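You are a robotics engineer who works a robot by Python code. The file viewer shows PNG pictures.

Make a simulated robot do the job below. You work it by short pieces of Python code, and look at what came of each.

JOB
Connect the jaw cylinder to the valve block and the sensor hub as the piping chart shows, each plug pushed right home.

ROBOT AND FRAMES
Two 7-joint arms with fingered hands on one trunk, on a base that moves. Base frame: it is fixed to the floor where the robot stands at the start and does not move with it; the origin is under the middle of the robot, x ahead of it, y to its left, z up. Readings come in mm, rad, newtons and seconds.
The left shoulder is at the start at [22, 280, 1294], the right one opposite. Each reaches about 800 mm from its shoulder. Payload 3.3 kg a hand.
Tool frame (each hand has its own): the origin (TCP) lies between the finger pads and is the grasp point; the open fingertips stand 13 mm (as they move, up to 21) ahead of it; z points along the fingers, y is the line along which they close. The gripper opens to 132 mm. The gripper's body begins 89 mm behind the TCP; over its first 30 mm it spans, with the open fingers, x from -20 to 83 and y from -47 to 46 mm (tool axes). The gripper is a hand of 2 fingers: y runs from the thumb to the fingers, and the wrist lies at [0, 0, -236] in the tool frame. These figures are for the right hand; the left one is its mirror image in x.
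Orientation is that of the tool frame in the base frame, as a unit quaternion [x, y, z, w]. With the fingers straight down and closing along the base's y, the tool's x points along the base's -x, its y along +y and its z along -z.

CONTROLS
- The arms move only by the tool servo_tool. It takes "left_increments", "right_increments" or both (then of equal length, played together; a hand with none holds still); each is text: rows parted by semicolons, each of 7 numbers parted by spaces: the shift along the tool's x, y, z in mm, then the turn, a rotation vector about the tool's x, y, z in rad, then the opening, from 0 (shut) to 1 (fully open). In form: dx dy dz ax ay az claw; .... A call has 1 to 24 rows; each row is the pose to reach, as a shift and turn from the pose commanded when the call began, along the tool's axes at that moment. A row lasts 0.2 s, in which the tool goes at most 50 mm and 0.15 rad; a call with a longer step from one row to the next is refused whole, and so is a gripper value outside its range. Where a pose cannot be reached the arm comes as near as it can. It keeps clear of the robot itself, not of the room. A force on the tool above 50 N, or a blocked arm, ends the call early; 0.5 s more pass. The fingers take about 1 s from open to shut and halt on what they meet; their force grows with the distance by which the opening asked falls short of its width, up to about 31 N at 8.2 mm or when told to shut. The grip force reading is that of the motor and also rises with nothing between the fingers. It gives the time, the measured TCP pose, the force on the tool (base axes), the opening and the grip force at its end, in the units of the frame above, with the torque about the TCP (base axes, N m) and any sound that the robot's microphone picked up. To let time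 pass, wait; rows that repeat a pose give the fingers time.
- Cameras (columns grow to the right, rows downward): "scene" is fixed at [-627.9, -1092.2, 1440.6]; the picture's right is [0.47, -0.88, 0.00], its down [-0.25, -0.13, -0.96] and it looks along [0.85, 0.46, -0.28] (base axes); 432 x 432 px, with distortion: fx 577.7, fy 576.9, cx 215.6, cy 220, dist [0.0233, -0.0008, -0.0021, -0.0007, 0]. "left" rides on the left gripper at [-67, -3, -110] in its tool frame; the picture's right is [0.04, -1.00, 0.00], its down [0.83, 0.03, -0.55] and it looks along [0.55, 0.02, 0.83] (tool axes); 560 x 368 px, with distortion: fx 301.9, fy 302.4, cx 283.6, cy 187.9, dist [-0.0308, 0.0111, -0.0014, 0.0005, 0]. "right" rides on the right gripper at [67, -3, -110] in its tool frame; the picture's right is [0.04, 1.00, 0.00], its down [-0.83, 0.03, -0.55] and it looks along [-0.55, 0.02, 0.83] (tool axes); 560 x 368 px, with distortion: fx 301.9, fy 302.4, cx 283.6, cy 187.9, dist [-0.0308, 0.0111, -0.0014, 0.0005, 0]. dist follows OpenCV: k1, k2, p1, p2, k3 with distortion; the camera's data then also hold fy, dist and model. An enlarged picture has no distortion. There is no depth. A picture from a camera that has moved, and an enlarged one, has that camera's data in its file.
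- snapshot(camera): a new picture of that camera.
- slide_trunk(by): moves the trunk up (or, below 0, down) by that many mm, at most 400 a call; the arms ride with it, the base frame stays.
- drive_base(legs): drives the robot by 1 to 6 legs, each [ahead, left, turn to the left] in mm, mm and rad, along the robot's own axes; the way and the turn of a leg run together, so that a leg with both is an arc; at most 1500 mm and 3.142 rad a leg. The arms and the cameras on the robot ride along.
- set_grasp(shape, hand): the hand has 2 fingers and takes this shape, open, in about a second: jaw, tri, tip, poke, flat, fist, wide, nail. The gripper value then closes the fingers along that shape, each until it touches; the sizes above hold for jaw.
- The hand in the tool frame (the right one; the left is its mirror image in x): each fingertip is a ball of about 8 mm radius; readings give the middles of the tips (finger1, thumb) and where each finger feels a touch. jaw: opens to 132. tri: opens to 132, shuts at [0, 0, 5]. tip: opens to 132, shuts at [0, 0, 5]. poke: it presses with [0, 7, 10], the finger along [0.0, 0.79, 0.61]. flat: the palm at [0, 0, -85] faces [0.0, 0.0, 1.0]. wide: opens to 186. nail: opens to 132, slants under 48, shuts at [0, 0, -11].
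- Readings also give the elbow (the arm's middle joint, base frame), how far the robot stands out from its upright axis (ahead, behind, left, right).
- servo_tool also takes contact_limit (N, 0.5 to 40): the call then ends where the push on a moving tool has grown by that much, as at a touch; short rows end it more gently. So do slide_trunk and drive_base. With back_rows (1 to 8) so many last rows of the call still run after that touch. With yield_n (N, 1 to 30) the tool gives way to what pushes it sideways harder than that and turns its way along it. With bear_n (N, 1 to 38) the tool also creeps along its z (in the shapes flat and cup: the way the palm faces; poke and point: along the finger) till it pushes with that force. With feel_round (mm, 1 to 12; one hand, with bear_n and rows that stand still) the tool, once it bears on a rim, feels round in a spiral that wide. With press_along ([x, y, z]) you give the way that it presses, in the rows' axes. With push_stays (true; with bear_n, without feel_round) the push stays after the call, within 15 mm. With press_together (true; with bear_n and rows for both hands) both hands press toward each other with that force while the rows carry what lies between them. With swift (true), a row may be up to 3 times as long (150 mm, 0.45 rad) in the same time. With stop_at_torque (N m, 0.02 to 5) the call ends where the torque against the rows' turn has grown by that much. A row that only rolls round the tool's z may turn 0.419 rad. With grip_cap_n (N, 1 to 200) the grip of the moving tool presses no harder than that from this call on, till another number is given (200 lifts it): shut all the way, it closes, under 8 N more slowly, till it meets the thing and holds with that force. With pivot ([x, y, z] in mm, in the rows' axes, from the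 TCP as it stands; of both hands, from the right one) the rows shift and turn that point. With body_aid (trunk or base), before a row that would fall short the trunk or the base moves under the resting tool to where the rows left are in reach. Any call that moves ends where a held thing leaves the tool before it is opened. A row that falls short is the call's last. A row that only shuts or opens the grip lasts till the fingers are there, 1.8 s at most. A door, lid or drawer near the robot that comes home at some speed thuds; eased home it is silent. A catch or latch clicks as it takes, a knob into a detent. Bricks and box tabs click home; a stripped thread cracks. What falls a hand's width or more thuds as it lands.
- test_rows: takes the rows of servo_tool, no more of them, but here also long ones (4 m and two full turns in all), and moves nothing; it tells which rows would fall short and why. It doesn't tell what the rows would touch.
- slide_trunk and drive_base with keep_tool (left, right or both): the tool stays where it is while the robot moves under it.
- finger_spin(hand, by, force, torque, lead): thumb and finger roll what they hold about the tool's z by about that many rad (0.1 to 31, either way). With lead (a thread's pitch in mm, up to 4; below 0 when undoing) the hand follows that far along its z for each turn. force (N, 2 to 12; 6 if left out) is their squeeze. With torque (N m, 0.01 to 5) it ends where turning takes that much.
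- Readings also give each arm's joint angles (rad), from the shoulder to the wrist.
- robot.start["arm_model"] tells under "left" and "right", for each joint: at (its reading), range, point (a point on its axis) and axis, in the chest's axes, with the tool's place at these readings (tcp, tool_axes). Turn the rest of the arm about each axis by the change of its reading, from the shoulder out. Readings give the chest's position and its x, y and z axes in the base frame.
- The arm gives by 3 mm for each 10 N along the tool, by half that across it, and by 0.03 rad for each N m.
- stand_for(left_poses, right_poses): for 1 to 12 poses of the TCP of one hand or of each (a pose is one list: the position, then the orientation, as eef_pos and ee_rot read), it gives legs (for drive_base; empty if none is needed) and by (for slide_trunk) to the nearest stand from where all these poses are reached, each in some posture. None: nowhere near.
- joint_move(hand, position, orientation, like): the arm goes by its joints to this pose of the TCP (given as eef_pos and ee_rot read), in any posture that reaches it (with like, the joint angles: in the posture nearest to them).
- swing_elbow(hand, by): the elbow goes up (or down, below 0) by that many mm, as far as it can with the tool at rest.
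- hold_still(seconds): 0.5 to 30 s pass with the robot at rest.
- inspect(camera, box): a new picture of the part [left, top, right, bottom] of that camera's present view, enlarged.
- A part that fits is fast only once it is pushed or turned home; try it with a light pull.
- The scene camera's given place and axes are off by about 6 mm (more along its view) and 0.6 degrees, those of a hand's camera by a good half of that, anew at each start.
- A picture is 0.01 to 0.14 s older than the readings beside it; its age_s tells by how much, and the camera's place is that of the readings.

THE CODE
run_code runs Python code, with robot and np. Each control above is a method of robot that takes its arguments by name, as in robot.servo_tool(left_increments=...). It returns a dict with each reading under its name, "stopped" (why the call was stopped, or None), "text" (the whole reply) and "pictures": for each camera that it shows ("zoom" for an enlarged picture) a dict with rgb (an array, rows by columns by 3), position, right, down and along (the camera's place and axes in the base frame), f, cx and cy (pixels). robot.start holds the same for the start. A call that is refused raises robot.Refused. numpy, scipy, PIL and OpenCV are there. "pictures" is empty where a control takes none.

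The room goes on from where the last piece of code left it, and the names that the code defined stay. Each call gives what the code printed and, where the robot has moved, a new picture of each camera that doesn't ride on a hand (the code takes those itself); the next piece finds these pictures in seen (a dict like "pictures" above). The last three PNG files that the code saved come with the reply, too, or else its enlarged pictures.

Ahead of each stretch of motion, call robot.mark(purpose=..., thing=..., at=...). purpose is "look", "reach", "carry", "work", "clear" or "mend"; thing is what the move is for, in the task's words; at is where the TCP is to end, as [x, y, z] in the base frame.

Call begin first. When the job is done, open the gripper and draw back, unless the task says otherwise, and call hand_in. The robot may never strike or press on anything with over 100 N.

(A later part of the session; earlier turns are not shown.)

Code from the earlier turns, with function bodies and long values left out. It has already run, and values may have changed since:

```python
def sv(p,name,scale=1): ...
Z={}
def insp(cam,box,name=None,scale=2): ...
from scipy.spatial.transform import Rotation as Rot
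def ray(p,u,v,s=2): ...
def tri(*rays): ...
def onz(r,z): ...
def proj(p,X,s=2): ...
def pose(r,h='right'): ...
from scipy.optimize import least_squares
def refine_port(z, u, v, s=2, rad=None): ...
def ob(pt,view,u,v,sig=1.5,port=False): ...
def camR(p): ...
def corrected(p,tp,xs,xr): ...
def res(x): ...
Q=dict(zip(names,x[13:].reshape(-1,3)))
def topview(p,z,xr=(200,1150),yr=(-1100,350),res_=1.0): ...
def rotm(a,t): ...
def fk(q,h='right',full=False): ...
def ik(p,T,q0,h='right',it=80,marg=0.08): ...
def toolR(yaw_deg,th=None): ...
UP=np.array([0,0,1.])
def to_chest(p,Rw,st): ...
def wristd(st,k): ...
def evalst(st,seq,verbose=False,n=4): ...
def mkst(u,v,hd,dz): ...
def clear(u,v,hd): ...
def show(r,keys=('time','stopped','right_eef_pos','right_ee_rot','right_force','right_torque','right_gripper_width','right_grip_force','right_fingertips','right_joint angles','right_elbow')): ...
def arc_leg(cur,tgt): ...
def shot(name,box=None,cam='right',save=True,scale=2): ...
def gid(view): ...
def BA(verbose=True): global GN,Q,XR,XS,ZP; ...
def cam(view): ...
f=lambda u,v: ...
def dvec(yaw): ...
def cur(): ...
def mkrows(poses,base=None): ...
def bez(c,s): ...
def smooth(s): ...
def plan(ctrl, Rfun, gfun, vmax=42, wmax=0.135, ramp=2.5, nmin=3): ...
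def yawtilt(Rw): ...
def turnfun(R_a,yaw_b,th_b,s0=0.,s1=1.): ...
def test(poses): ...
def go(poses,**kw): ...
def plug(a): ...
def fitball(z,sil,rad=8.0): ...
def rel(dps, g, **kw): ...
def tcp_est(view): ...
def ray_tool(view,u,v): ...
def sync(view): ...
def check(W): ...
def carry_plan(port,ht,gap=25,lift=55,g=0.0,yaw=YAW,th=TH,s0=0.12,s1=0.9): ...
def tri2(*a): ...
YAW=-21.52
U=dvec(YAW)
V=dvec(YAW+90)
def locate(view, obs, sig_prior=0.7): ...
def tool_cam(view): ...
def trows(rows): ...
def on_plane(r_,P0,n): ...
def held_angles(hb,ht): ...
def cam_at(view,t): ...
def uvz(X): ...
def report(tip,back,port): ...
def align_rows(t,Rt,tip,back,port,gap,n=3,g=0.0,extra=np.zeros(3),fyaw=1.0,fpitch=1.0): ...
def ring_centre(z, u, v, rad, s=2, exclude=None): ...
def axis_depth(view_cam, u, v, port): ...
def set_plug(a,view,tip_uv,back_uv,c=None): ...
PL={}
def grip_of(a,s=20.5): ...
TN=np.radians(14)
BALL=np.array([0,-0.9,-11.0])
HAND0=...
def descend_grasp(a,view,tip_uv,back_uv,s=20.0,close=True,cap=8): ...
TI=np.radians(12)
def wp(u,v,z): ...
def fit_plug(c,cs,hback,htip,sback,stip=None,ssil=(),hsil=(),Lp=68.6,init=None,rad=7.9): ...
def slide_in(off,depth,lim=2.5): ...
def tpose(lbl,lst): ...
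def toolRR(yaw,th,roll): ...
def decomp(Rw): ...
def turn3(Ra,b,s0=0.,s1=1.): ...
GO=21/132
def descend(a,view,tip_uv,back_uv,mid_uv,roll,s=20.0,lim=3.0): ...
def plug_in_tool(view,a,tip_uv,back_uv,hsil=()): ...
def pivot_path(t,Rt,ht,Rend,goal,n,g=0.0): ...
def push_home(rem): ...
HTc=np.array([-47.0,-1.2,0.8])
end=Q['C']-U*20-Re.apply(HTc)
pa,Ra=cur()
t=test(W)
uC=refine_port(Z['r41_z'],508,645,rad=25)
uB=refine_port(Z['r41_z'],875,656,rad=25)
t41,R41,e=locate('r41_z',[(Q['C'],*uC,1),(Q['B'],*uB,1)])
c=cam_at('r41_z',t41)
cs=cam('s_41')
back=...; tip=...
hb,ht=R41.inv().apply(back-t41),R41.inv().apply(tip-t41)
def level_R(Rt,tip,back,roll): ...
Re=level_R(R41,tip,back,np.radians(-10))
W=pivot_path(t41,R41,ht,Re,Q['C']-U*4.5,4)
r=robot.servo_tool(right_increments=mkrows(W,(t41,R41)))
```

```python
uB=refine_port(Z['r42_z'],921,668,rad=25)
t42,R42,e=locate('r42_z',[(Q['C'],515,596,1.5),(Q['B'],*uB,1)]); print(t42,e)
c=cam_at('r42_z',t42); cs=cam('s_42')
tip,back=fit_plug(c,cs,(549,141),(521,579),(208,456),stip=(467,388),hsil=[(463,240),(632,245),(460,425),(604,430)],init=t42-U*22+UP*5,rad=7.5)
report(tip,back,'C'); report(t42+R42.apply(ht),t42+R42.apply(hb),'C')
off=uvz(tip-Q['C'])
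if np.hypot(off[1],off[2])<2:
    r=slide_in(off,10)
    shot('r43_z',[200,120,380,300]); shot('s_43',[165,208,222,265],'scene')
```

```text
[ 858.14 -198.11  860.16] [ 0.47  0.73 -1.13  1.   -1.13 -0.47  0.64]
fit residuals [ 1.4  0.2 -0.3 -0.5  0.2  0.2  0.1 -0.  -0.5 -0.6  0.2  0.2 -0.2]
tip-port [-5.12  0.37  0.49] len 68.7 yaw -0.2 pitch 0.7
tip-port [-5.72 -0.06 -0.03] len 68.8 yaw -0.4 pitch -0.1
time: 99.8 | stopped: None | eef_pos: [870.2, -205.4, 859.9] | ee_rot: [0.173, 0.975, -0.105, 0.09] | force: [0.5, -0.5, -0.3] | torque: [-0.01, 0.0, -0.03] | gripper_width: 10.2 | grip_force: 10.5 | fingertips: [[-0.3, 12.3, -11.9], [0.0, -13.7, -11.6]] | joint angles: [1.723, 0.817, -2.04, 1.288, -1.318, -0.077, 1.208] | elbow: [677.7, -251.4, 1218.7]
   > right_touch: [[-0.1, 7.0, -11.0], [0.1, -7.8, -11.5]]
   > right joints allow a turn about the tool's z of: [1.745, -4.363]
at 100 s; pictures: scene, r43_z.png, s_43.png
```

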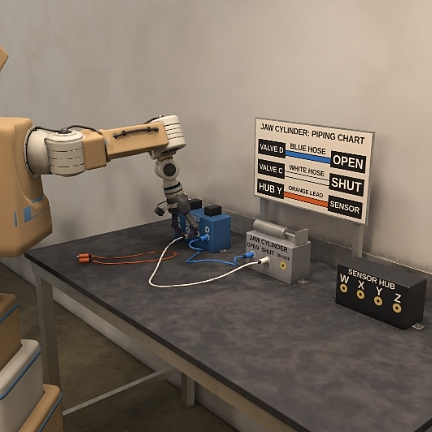

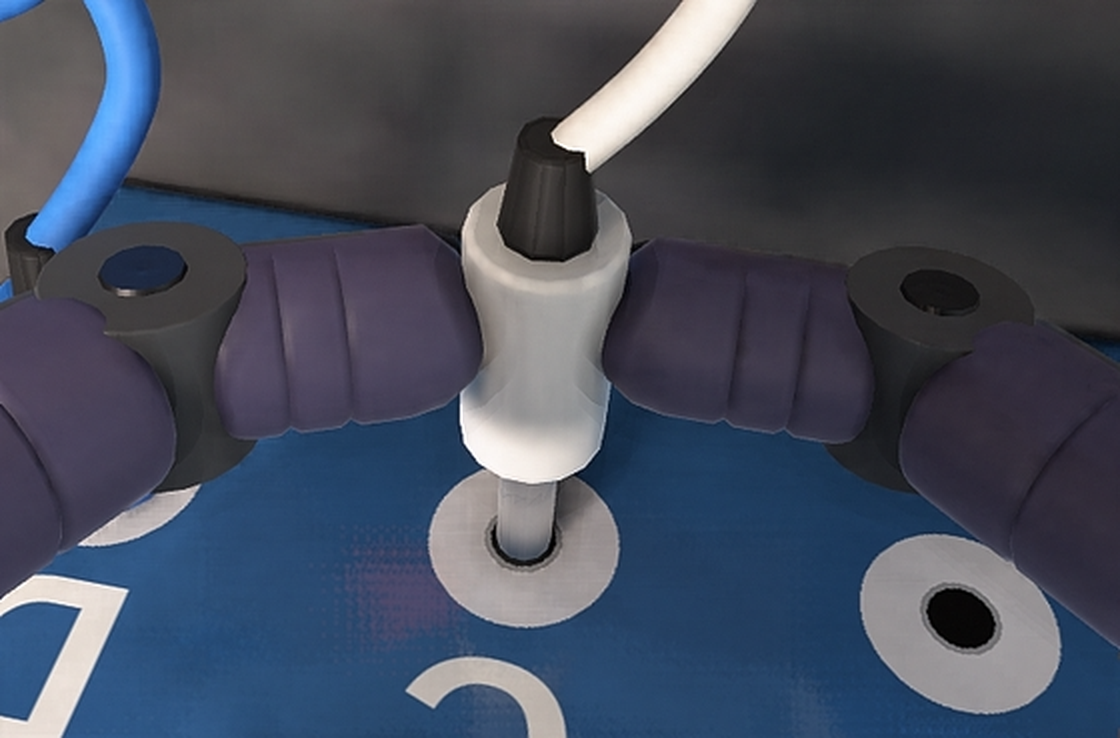

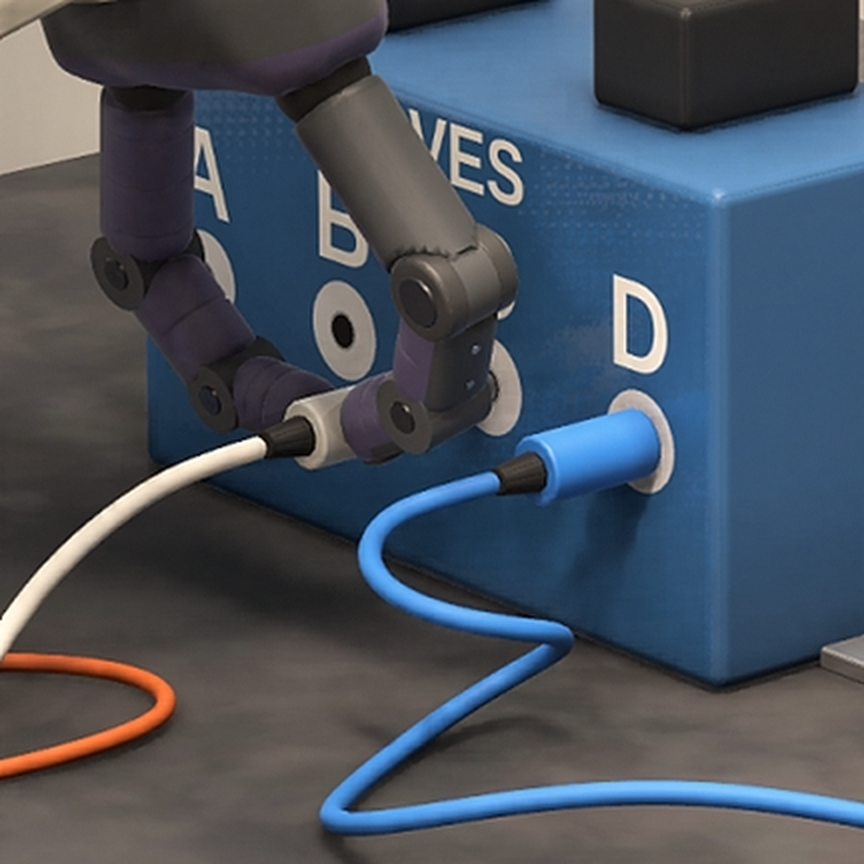

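```python
dp=axis_depth(cam('s_43'),264,444,'C'); print(dp)
def push_home(rem,extra=5.5,lim=17):
    r=rel([U*s for s in np.linspace(0,rem+extra,max(3,int((rem+extra)/4)+1)+1)[1:]],0.0,contact_limit=lim)
    f=-np.array(r['right_force'])@U; print('push',round(f,1))
    if 'snap' in r['text'] or 'click' in r['text']:
        b=min(8.5,f/2.3+2.3); r=rel([-U*s for s in (b*0.4,b*0.8,b)],0.0); print('pull',(np.array(r['right_force'])@U).round(1))
    return r
r=robot.servo_tool(right_increments='0 0 0 0 0 0 0',grip_cap_n=200); show(r)
if r['right_grip_force']>22: r=push_home(-dp[0]-38.3)
shot('r44_z',[200,120,380,300]); shot('s_44',[165,208,222,265],'scene'); shot('s_44b',[65,190,300,320],'scene')
```

```text
(np.float64(-59.72179951694522), array([-59.72,  -0.22,  -0.53]))
time: 100.5 | stopped: None | eef_pos: [870.2, -205.2, 859.8] | ee_rot: [0.174, 0.975, -0.105, 0.09] | force: [-0.4, -0.6, -0.5] | torque: [0.0, 0.0, 0.05] | gripper_width: 9.6 | grip_force: 31.3 | fingertips: [[-0.3, 12.3, -11.9], [0.1, -13.1, -12.8]] | joint angles: [1.723, 0.817, -2.04, 1.292, -1.316, -0.079, 1.21] | elbow: [677.7, -251.4, 1218.7]
   > right_mean force: [0.16, -0.02, -0.19]
   > right_touch: [[-1.0, 7.4, -9.7], [-0.4, -7.8, -12.3]]
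   > right joints allow a turn about the tool's z of: [1.745, -4.363]
time: 102.3 | stopped: None | eef_pos: [892.0, -212.3, 860.3] | ee_rot: [0.172, 0.975, -0.107, 0.088] | force: [-12.8, 3.5, 0.2] | torque: [-0.02, -0.1, 0.07] | gripper_width: 8.4 | grip_force: 31.5 | fingertips: [[0.5, 11.5, -11.8], [0.1, -13.1, -12.8]] | joint angles: [1.7, 0.754, -2.063, 1.093, -1.286, -0.01, 1.082] | elbow: [679.5, -233.6, 1215.9]
   > right_touch: [[-1.1, 6.3, -10.0], [0.3, -8.1, -11.2]]
   > right joints allow a turn about the tool's z of: [2.094, -4.189]
   > heard: snap
push 13.2
time: 103.1 | stopped: None | eef_pos: [890.8, -211.8, 860.0] | ee_rot: [0.173, 0.975, -0.106, 0.089] | force: [1.7, -2.5, 2.1] | torque: [0.04, 0.0, 0.0] | gripper_width: 8.3 | grip_force: 31.2 | fingertips: [[0.5, 11.5, -11.8], [0.7, -12.7, -12.3]] | joint angles: [1.705, 0.77, -2.054, 1.133, -1.292, -0.031, 1.107] | elbow: [680.3, -239.7, 1215.5]
   > right_touch: [[-1.3, 6.5, -10.3], [0.8, -8.6, -11.5]]
   > right joints allow a turn about the tool's z of: [1.92, -4.189]
pull 2.5
at 103 s; pictures: scene, r44_z.png, s_44.png, s_44b.png
```

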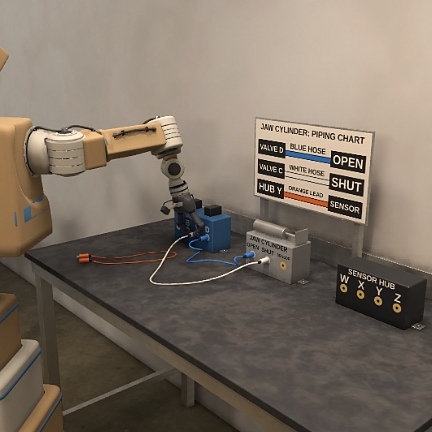

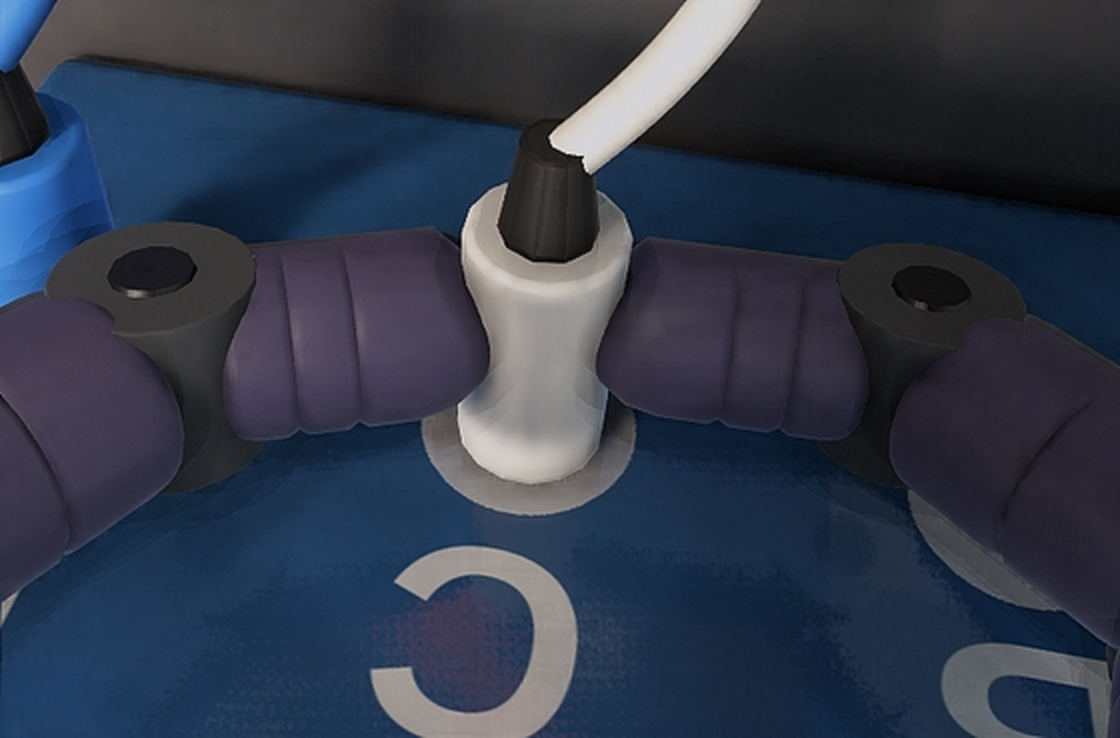

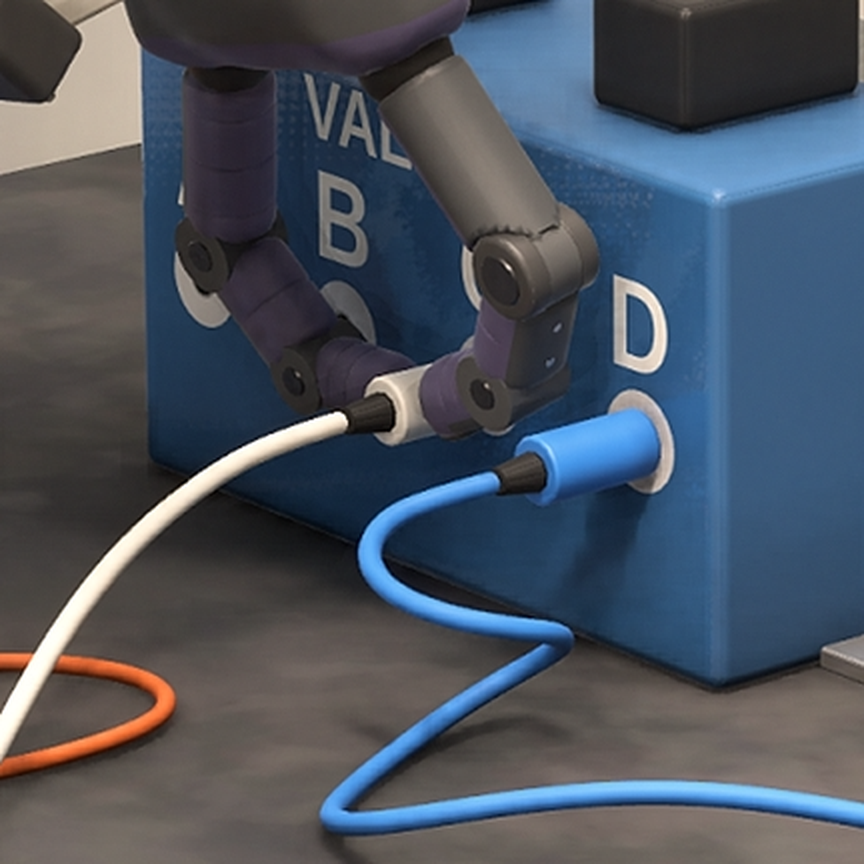

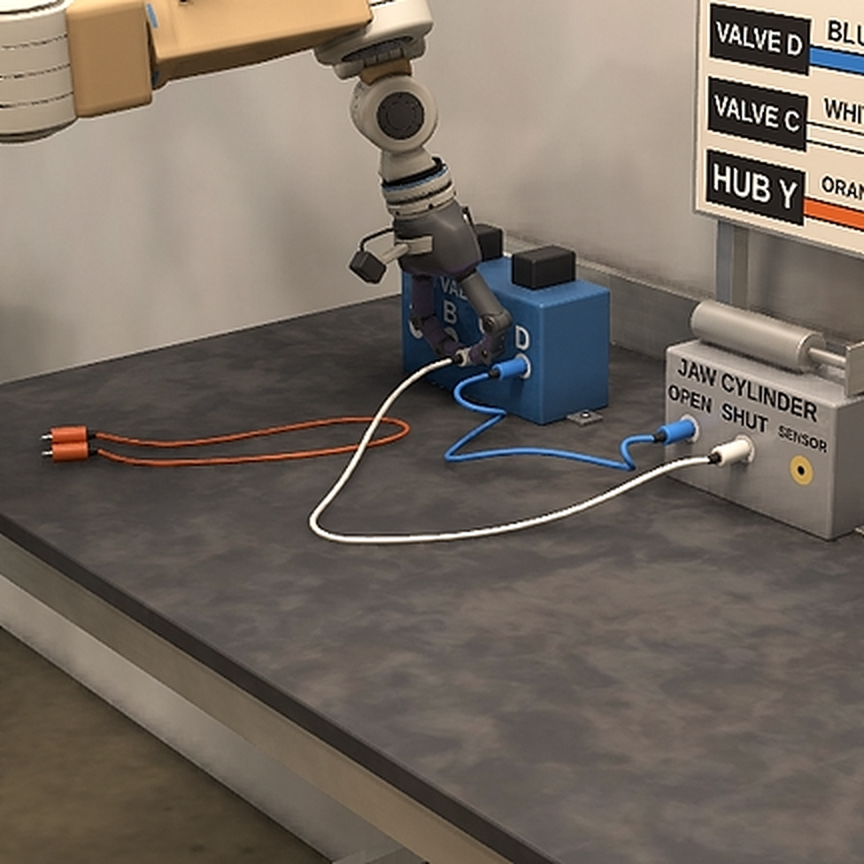

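```python
for a in ('o1','o2'): PL[a]=(Q[a+'tip'].copy(),Q[a+'back'].copy())
gp,gy=grip_of('o1',20); print(gp,gy); Rg=toolRR(gy,TN,0); pre=gp-Rg.apply(BALL)+UP*28
pa,Ra=sync('r44_z'); pa=pa-U*2
W=plan([pa,pa+UP*75-U*10+V*10,pa+UP*55-U*130+V*30,pre+UP*60+U*30-V*10,pre],turn3(Ra,(gy,TN,0),0.14,0.92),lambda s:GO); HANDPTS=HAND0; check(W[1:]); t=test(W)
for p,Rw,g in W: print(round(p@U),round(p@V),round(p[2]),round(yawtilt(Rw)[0]),end=' | ')
if 'every row' in t['text'] and len(W)<=24:
    robot.mark(purpose='clear',thing='white hose plug in valve port C',at=list((pa+UP*30-U*15).round()))
    r=robot.servo_tool(right_increments=trows([[0,0,0,0,0,0,GO]])); show(r)
    robot.mark(purpose='reach',thing='orange lead plug',at=list(pre.round()))
    r=robot.servo_tool(right_increments=mkrows(W,(pa,Ra))); show(r); print(pre)
    shot('r45_z',[150,70,400,260]); shot('s_45b',[165,208,222,265],'scene')
```

```text
[629.37  13.12 828.66] 130.80435839274193
nearest to the faces 28.2 camera over table 91.3
24 rows: every row is in reach
right fingertips at the last pose, as now bent (base frame): [[618.0, 5.0, 857.0], [637.0, 21.0, 858.0]]
902 132 871 -21 | 887 137 892 -21 | 878 140 898 -14 | 867 143 902 -6 | 856 147 906 1 | 843 150 908 9 | 829 155 910 16 | 814 159 911 24 | 798 164 912 31 | 781 169 911 39 | 764 175 910 46 | 747 181 909 54 | 730 187 907 62 | 712 193 904 69 | 695 199 901 77 | 678 205 898 84 | 661 212 894 92 | 645 217 889 99 | 631 223 884 107 | 617 228 878 114 | 605 233 872 122 | 595 237 865 129 | 582 242 853 131 | 578 244 846 131 | time: 104.3 | stopped: None | eef_pos: [889.8, -211.3, 859.7] | ee_rot: [0.173, 0.975, -0.106, 0.088] | force: [0.6, -0.7, 0.4] | torque: [-0.01, 0.0, 0.03] | gripper_width: 20.7 | grip_force: 0.1 | fingertips: [[-0.4, 19.1, -10.4], [-0.1, -20.4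, -11.0]] | joint angles: [1.705, 0.771, -2.053, 1.138, -1.293, -0.031, 1.11] | elbow: [684.0, -239.8, 1211.9]
   > right_mean force: [1.19, -1.11, 0.99]
   > right joints allow a turn about the tool's z of: [1.92, -4.189]
time: 110.2 | stopped: None | eef_pos: [625.9, 14.6, 845.9] | ee_rot: [0.903, -0.411, -0.111, -0.049] | force: [0.9, 0.2, 0.2] | torque: [-0.03, 0.01, 0.02] | gripper_width: 21.1 | grip_force: 0.0 | fingertips: [[-0.4, 19.1, -10.4], [0.4, -18.6, -11.4]] | joint angles: [1.754, 0.724, -2.068, 2.15, -0.969, 0.016, -0.546] | elbow: [686.1, -229.3, 1225.5]
   > right joints allow a turn about the tool's z of: [3.491, -2.443]
[626.95  14.54 845.99]
at 110 s; pictures: scene, r45_z.png, s_45b.png
```

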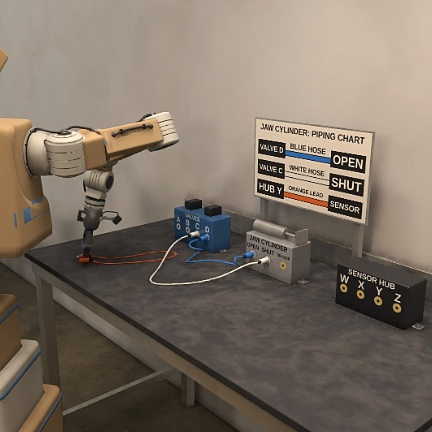

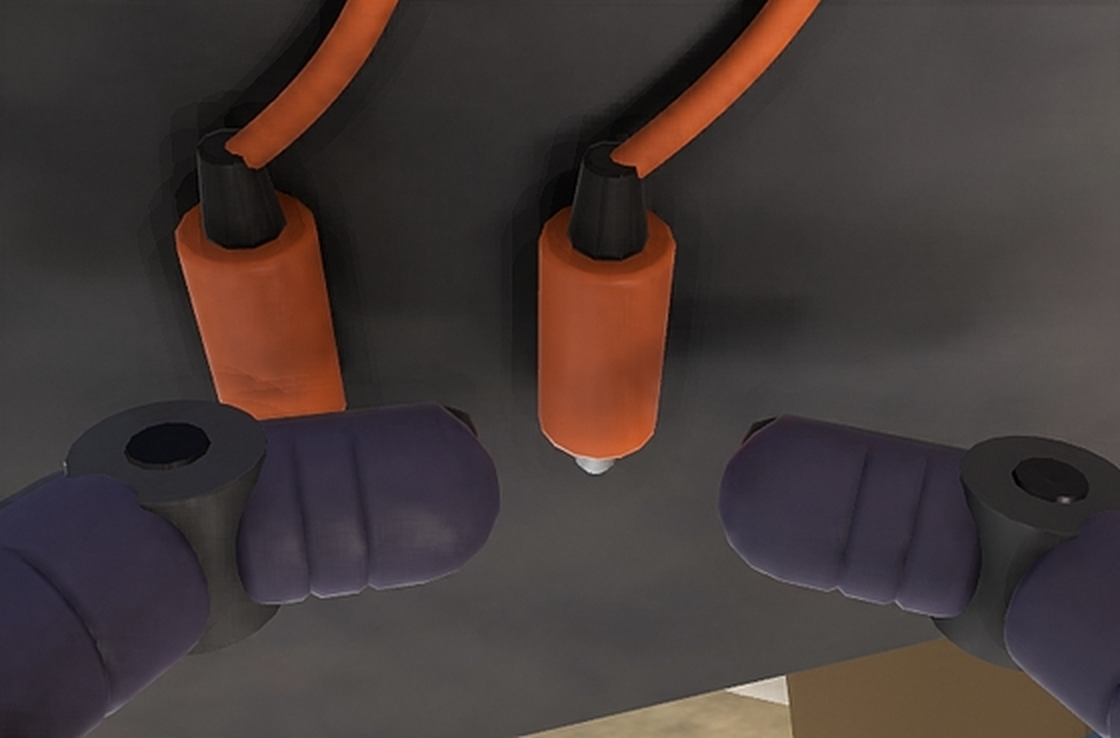

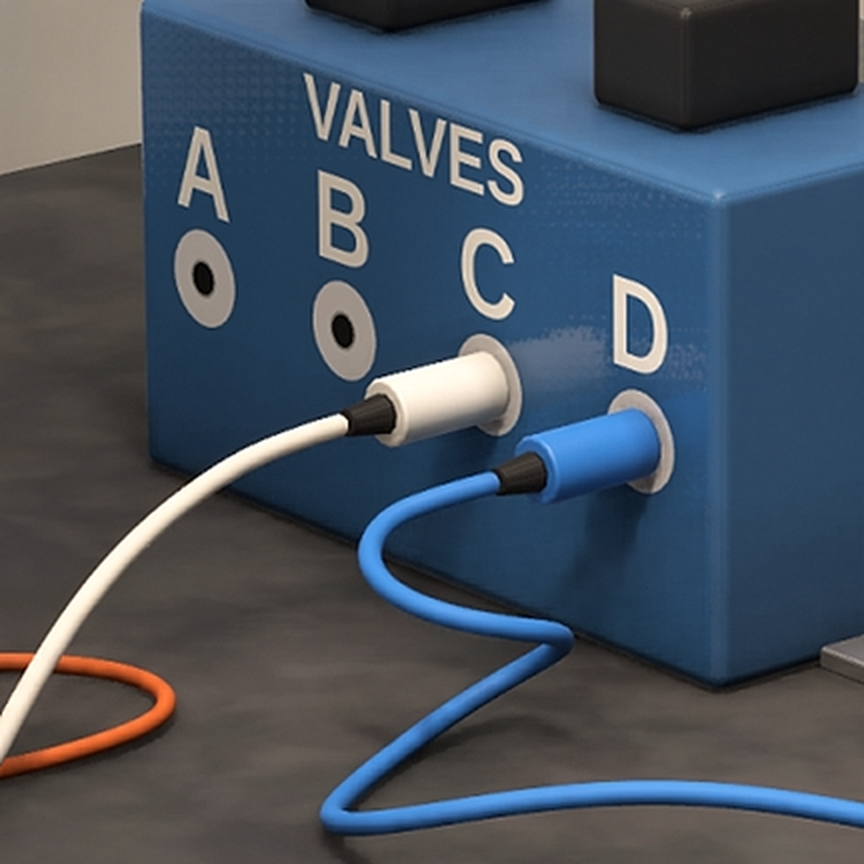

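```python
ps,Rs=sync('r45_z'); c=cam_at('r45_z',ps); set_plug('o1','r45_z',(595,465),(610,160),c); ob2=onz(ray(c,224,148),ZP)
ymid=on_plane(ray(tool_cam('r45_z'),609.5,497),np.zeros(3),np.array([1.,0,0])); print(ymid)
gp,gy=grip_of('o1',20); Rg=toolRR(gy,TN,0); ty=Rg.apply([0,1,0]); print('twin at',(ob2-PL['o1'][1])@ty)
t0=gp-Rg.apply([0,ymid[1],-11.0]); print('h now',ps[2]-t0[2])
W=[(t0+UP*h+ty*s,Rg,GO) for h,s in [(23,0),(18,0.3),(13.5,1.5),(10.5,4.5),(8.7,8),(7,11.5),(4.8,14.8),(2,16.5),(-0.5,17),(-3,17),(-5,17)]]
robot.mark(purpose='reach',thing='orange lead plug',at=list((t0+ty*17).round()))
r=robot.servo_tool(right_increments=mkrows(W,(ps,Rs)),contact_limit=3); show(r); print(t0+ty*17)
shot('r46_z',[150,110,400,280]); shot('s_46',[60,225,132,297],'scene')
```

```text
o1 (array([611.46,  32.65, 828.68]), array([642.52,  -2.39, 828.68])) 46.8 131.6
[  0.    -0.72 -11.69]
twin at -39.27377437304084
h now 27.645750809977812
time: 112.9 | stopped: stopped in row 11 (right hand): the force on the tool changed by as much as was asked; the commanded pose now lies on the row's line, as far along as the tool got | eef_pos: [614.7, 3.3, 818.4] | ee_rot: [0.905, -0.408, -0.111, -0.051] | force: [0.0, 0.3, 0.5] | torque: [-0.04, 0.01, -0.01] | gripper_width: 22.0 | grip_force: 0.0 | fingertips: [[0.1, 19.7, -10.9], [0.4, -18.6, -11.4]] | joint angles: [1.67, 0.752, -2.096, 2.161, -0.929, -0.079, -0.6] | elbow: [684.7, -236.6, 1205.3]
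   > right_touch: [[4.1, 14.4, -3.1], -]
   > right joints allow a turn about the tool's z of: [3.665, -2.443]
   > stopped in row 11 (right hand): the force on the tool changed by as much as was asked; the commanded pose now lies on the row's line, as far along as the tool got
[614.35   2.67 818.01]
at 113 s; pictures: scene, r46_z.png, s_46.png
```

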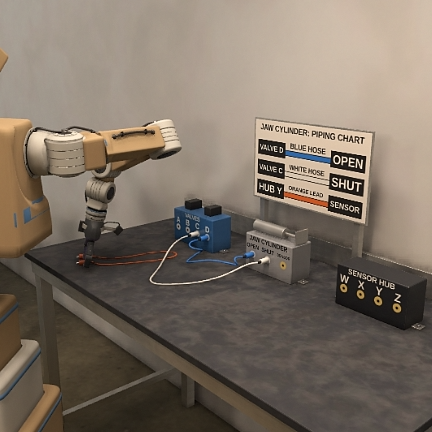

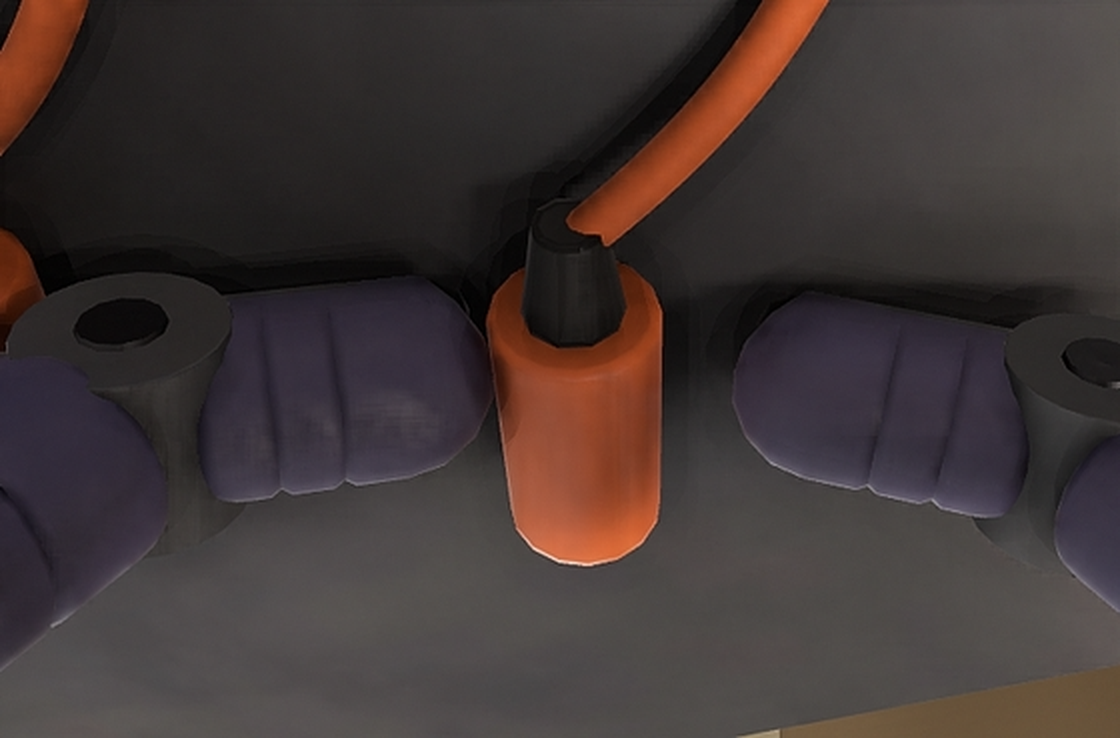

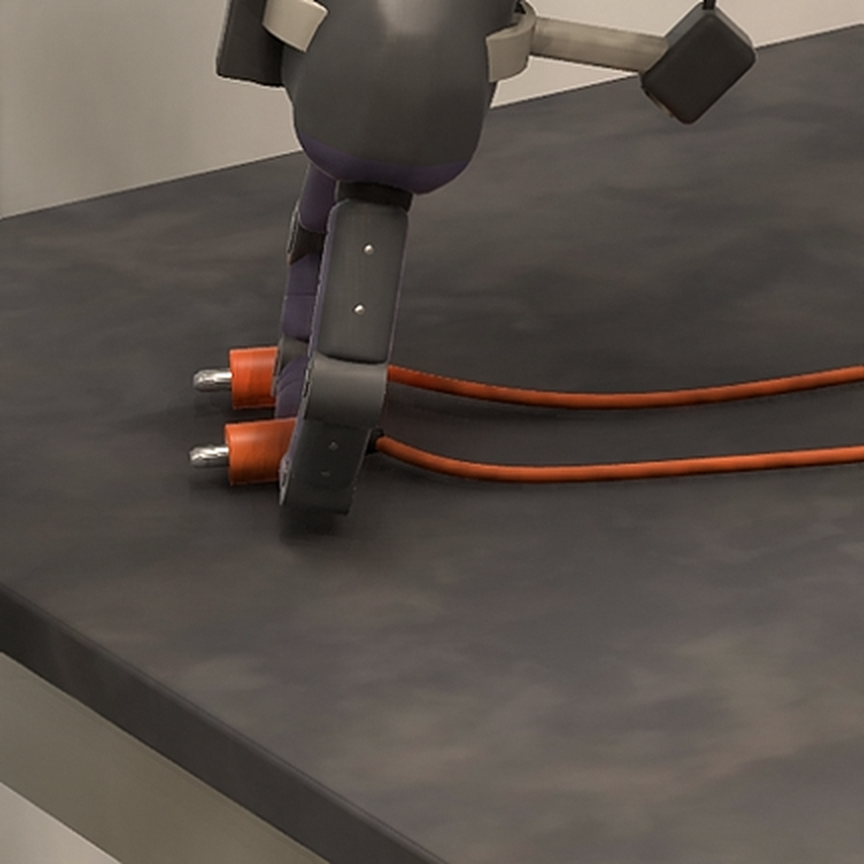

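```python
ps,Rs=sync('r46_z'); c=cam_at('r46_z',ps)
b=onz(ray(c,566,224),ZP); f_=onz(ray(c,587,505),ZP); d=f_-b; ynew=np.degrees(np.arctan2(d[1],d[0])); print(np.linalg.norm(d),ynew,decomp(Rs))
gp=b+d/np.linalg.norm(d)*20.0; print(Rs.inv().apply(gp-ps))
Rg=Rot.from_euler('z',ynew-decomp(Rs)[0],degrees=True)*Rs; tg=gp-Rg.apply([0,-0.8,-11]); tg[2]=ps[2]-0.3
print(Rs.inv().apply(tg-ps))
r=robot.servo_tool(right_increments=mkrows([(tg,Rg,GO),(tg,Rg,0.0)],(ps,Rs)),grip_cap_n=11); show(r)
shot('r47_z',[200,120,380,300])
```

```text
38.687263962556635 135.7981999071962 [131.45   0.24  -0.  ]
[-2.28 -4.15 -9.9 ]
[-2.27 -3.15  0.88]
time: 114.0 | stopped: None | eef_pos: [615.9, 6.8, 818.9] | ee_rot: [0.919, -0.375, -0.113, -0.047] | force: [-0.8, 0.4, -0.2] | torque: [0.0, 0.01, 0.05] | gripper_width: 12.7 | grip_force: 10.2 | fingertips: [[-0.2, 12.1, -11.8], [0.1, -15.1, -13.4]] | joint angles: [1.672, 0.723, -2.093, 2.131, -0.935, -0.047, -0.663] | elbow: [686.1, -228.5, 1204.5]
   > right_touch: [[-0.4, 6.4, -11.6], [0.2, -8.1, -12.0]]
   > right joints allow a turn about the tool's z of: [3.665, -2.269]
at 114 s; pictures: scene, r47_z.png
```

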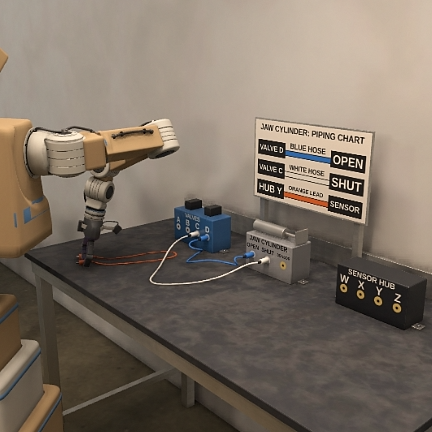

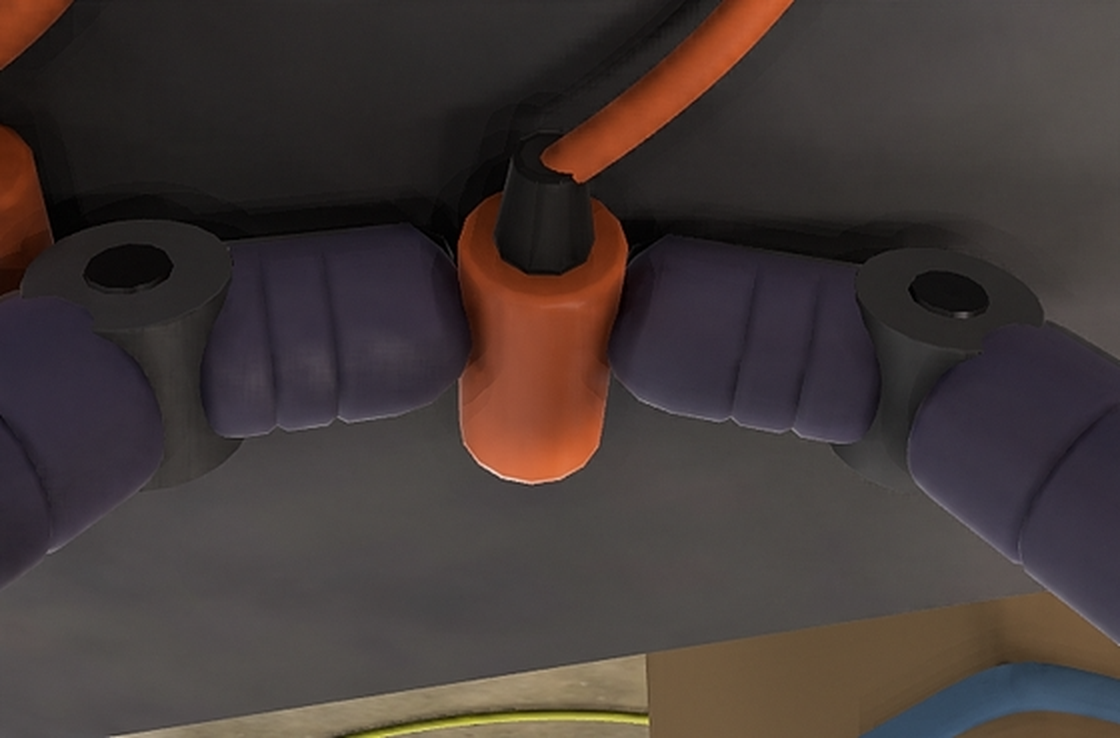

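```python
HTo=np.array([-26.3,-1.4,-4.9]); RS=np.radians(-4)
Re=toolRR(YAW,np.radians(12.7),RS); end=Q['SENSOR']-U*20-Re.apply(HTo); pa,Ra=cur()
W=plan([pa,pa+UP*100+U*10,wp(760,240,915),wp(740,-60,925),wp(780,-245,905),end],turn3(Ra,(YAW,np.radians(12.7),RS),0.05,0.88),lambda s:0,vmax=44,wmax=0.147,ramp=2.2)
HANDPTS=np.r_[HAND0,[HTo]]; check(W); print(len(W)); t=test(W[:24])
for p,Rw,g in W: print(round(p@U),round(p@V),round(p[2]),round(yawtilt(Rw)[0]),end=' | ')
```

```text
nearest to the faces 20.0 camera over table 77.5
23
23 rows: every row is in reach
right fingertips at the last pose, as now bent (base frame): [[730.0, -536.0, 868.0], [720.0, -561.0, 871.0]]
573 232 832 136 | 582 232 851 131 | 594 229 865 123 | 609 223 877 115 | 625 214 887 106 | 642 202 894 98 | 659 185 900 90 | 675 164 905 81 | 690 139 908 73 | 704 111 911 65 | 717 79 912 57 | 729 46 912 48 | 741 10 912 40 | 751 -26 911 32 | 761 -62 909 24 | 772 -97 906 15 | 782 -131 903 7 | 794 -161 898 -1 | 806 -188 893 -9 | 820 -211 887 -18 | 844 -234 876 -22 | 869 -244 864 -22 | 878 -244 860 -22 |
at 114 s; pictures: scene
```

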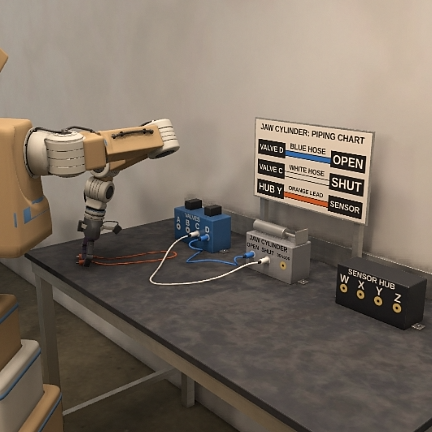

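```python
robot.mark(purpose='carry',thing='orange lead plug to the SENSOR port',at=list(end.round()))
r=go(W); print(end)
shot('r48_z',[200,120,380,300]); shot('s_48',[243,240,305,302],'scene'); shot('s_48b',[65,190,310,330],'scene')
```

```text
time: 119.7 | stopped: None | eef_pos: [728.3, -549.6, 857.5] | ee_rot: [0.181, 0.977, -0.052, 0.103] | force: [0.1, 1.0, -0.2] | torque: [0.02, -0.04, -0.01] | gripper_width: 10.5 | grip_force: 11.2 | fingertips: [[-0.2, 12.1, -11.8], [-0.5, -14.3, -11.4]] | joint angles: [1.272, 1.742, -1.587, 1.159, -1.075, 0.075, 0.213] | elbow: [489.3, -427.7, 1208.3]
   > right_touch: [[-0.6, 6.2, -11.5], [-0.1, -8.5, -11.3]]
   > right joints allow a turn about the tool's z of: [2.967, -3.316]
[ 726.85 -549.07  860.1 ]
at 120 s; pictures: scene, r48_z.png, s_48.png, s_48b.png
```

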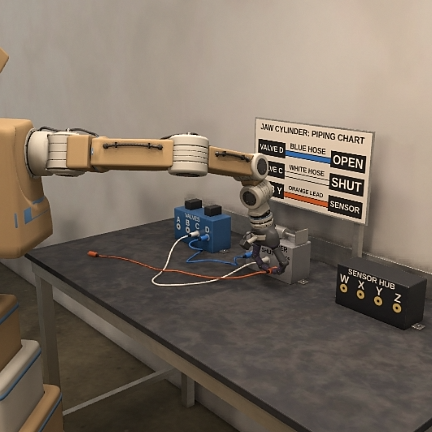

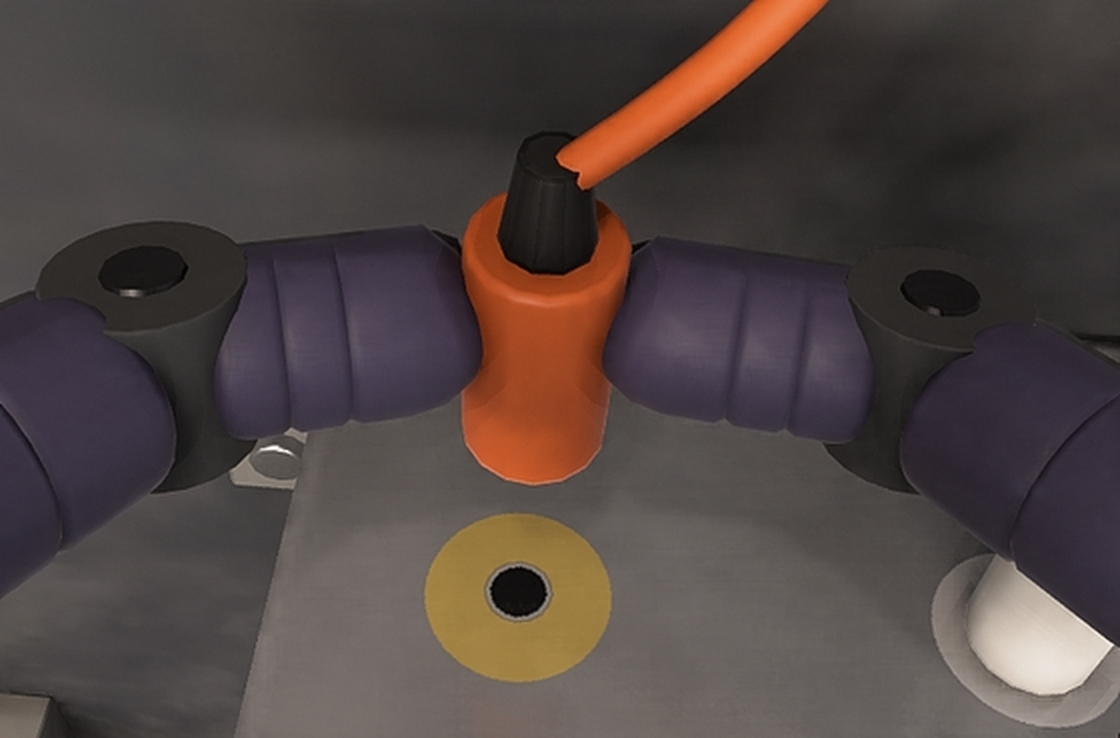

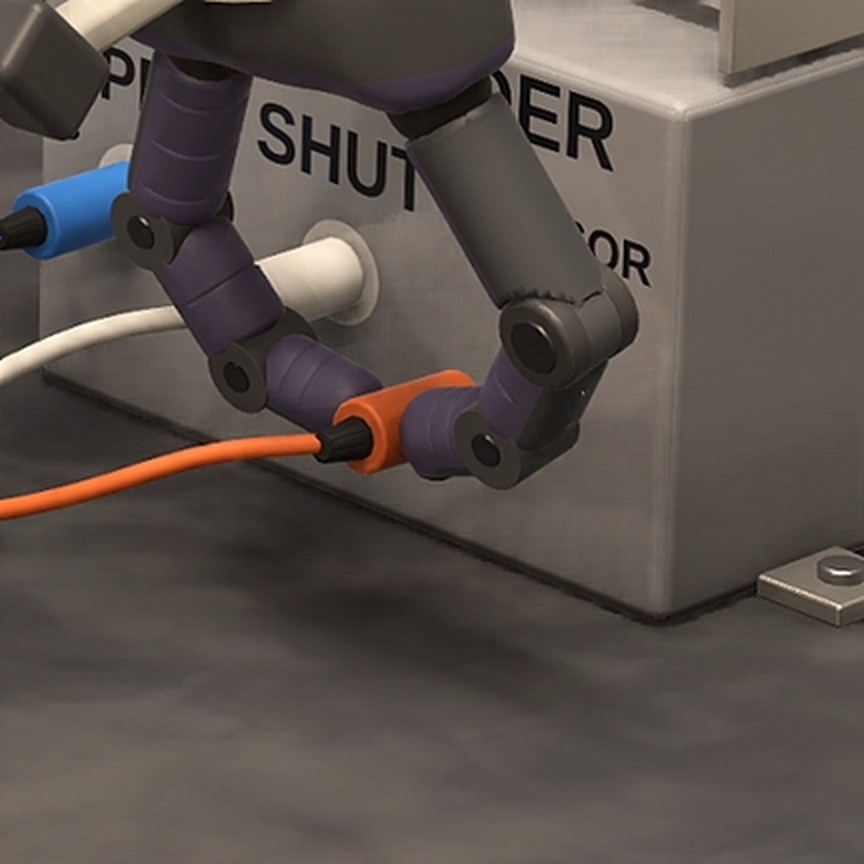

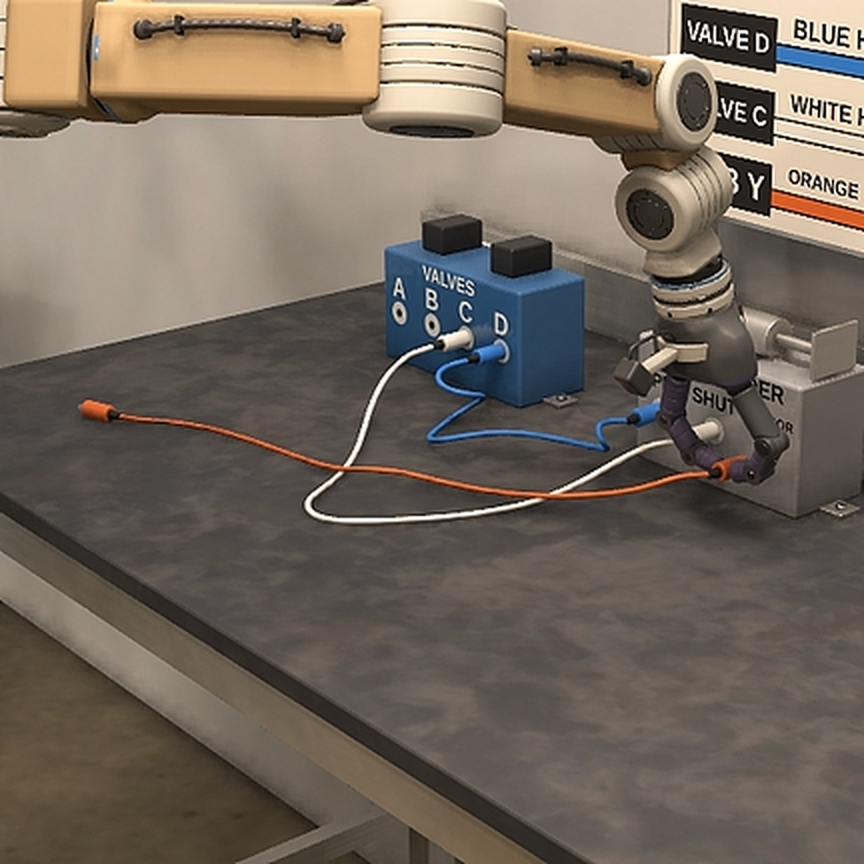

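```python
def rim_s(c,uv,b,d,rad=7.7):
    # how far along the axis the ray first meets the body's mantle
    o,e=ray(c,*uv); w=o-b; ep=e-d*(e@d); wp_=w-d*(w@d); A=ep@ep; B=2*ep@wp_; C_=wp_@wp_-rad*rad
    t_=(-B-np.sqrt(max(B*B-4*A*C_,0)))/(2*A); return (w+e*t_)@d
c=cam_at('r41_z',t41); cs=cam('s_41')
tip,back=fit_plug(c,cs,(549,143),(520,578),(143,461),stip=(406,399),hsil=[(463,240),(632,245),(460,425),(604,430)],init=t41-U*22+UP*5,rad=7.5)
LB=rim_s(c,(533,483),back,(tip-back)/np.linalg.norm(tip-back)); print('rim at',LB)
def fit_short(c,cs,hback,hrim,sback,ssil,hsil,init,stip=None,Lp=47.6):
    def unpack(x): return x[:3],U*np.cos(x[4])*np.cos(x[3])+V*np.cos(x[4])*np.sin(x[3])+UP*np.sin(x[4])
    def f(x):
        b,d=unpack(x)
        r_=list((proj(c,b)-hback)/4)+[(rim_s(c,hrim,b,d)-LB)/0.3]
        if sback is not None: r_+=list((proj(cs,b)-sback)/2)
        if stip is not None: r_+=list((proj(cs,b+d*Lp)-stip)/2)
        for cc,sil,sg,rad in ((cs,ssil,0.25,7.65),(c,hsil,0.12,7.5)):
            for uv in sil:
                o,e=ray(cc,*uv); n=np.cross(e,d); r_.append((abs((b-o)@n)/np.linalg.norm(n)-rad)/sg)
        return np.array(r_)
    s=least_squares(f,np.r_[init,0,0]); b,d=unpack(s.x); print('fit residuals',f(s.x).round(1)); return b+d*Lp,b
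uN=refine_port(Z['r48_z'],518,591,rad=25)
t48,R48,e=locate('r48_z',[(Q['SENSOR'],*uN,1)],sig_prior=0.9); print(t48,e,tcp_est('r48_z')[0])
c=cam_at('r48_z',t48); cs=cam('s_48')
tip,back=fit_short(c,cs,(550,155),(535,485),(322,444),[(352,399),(445,371),(378,471)],[(463,245),(632,250),(462,428),(606,430)],t48-U*22+UP*10)
report(tip,back,'SENSOR'); hb,ht=R48.inv().apply(back-t48),R48.inv().apply(tip-t48); print(hb,ht,held_angles(hb,ht))
```

```text
fit residuals [ 1.5 -0.1  0.  -1.1  0.3  0.7  0.2  0.2 -1.  -0.8 -0.3 -0.1 -0.2]
rim at 37.623941464169796
[ 728.17 -549.32  856.89] [-0.54 -0.42 -0.61 -0.07 -0.1 ] [ 729.   -548.29  857.37]
fit residuals [ 0.8  1.3  0.4 -0.3  1.8 -1.5 -0.7 -0.8 -0.4  0.   0.8  0.9]
tip-port [-17.42   0.41  -4.99] len 47.6 yaw -0.0 pitch -2.1
[ 18.86  -1.11 -15.11] [-27.15  -1.12  -2.89] (np.float64(14.881573002444696), np.float64(-0.018899165338910916))
at 120 s; pictures: none, as the robot has not moved
```

```python
hb=np.array([18.9,-1.15,-15.25]); a_=np.radians(14.3); ht=hb+47.6*np.array([-np.cos(a_),0,np.sin(a_)])
tip,back=t48+R48.apply(ht),t48+R48.apply(hb); report(tip,back,'SENSOR')
Re=level_R(R48,tip,back,RS); print(decomp(Re))
W=pivot_path(t48,R48,ht,Re,Q['SENSOR']-U*5,3)
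robot.mark(purpose='work',thing='orange lead plug into the SENSOR port',at=list((W[-1][0]+U*15).round()))
r=robot.servo_tool(right_increments=mkrows(W,(t48,R48))); show(r)
shot('r49_z',[200,120,380,300]); shot('s_49',[243,240,305,302],'scene')
```

```text
tip-port [-17.48   0.42  -4.38] len 47.6 yaw 0.0 pitch -1.6
[-21.52   0.25  -0.07]
time: 120.9 | stopped: None | eef_pos: [739.5, -553.1, 860.1] | ee_rot: [0.181, 0.975, -0.06, 0.113] | force: [-0.3, 0.3, 0.6] | torque: [-0.03, -0.03, 0.01] | gripper_width: 10.5 | grip_force: 10.8 | fingertips: [[-0.2, 12.1, -11.8], [-0.5, -14.3, -11.4]] | joint angles: [1.271, 1.724, -1.567, 1.129, -1.07, 0.058, 0.201] | elbow: [494.6, -425.2, 1206.8]
   > right_touch: [[-0.1, 6.9, -10.1], [-0.2, -7.5, -10.8]]
   > right joints allow a turn about the tool's z of: [2.967, -3.316]
at 121 s; pictures: scene, r49_z.png, s_49.png
```

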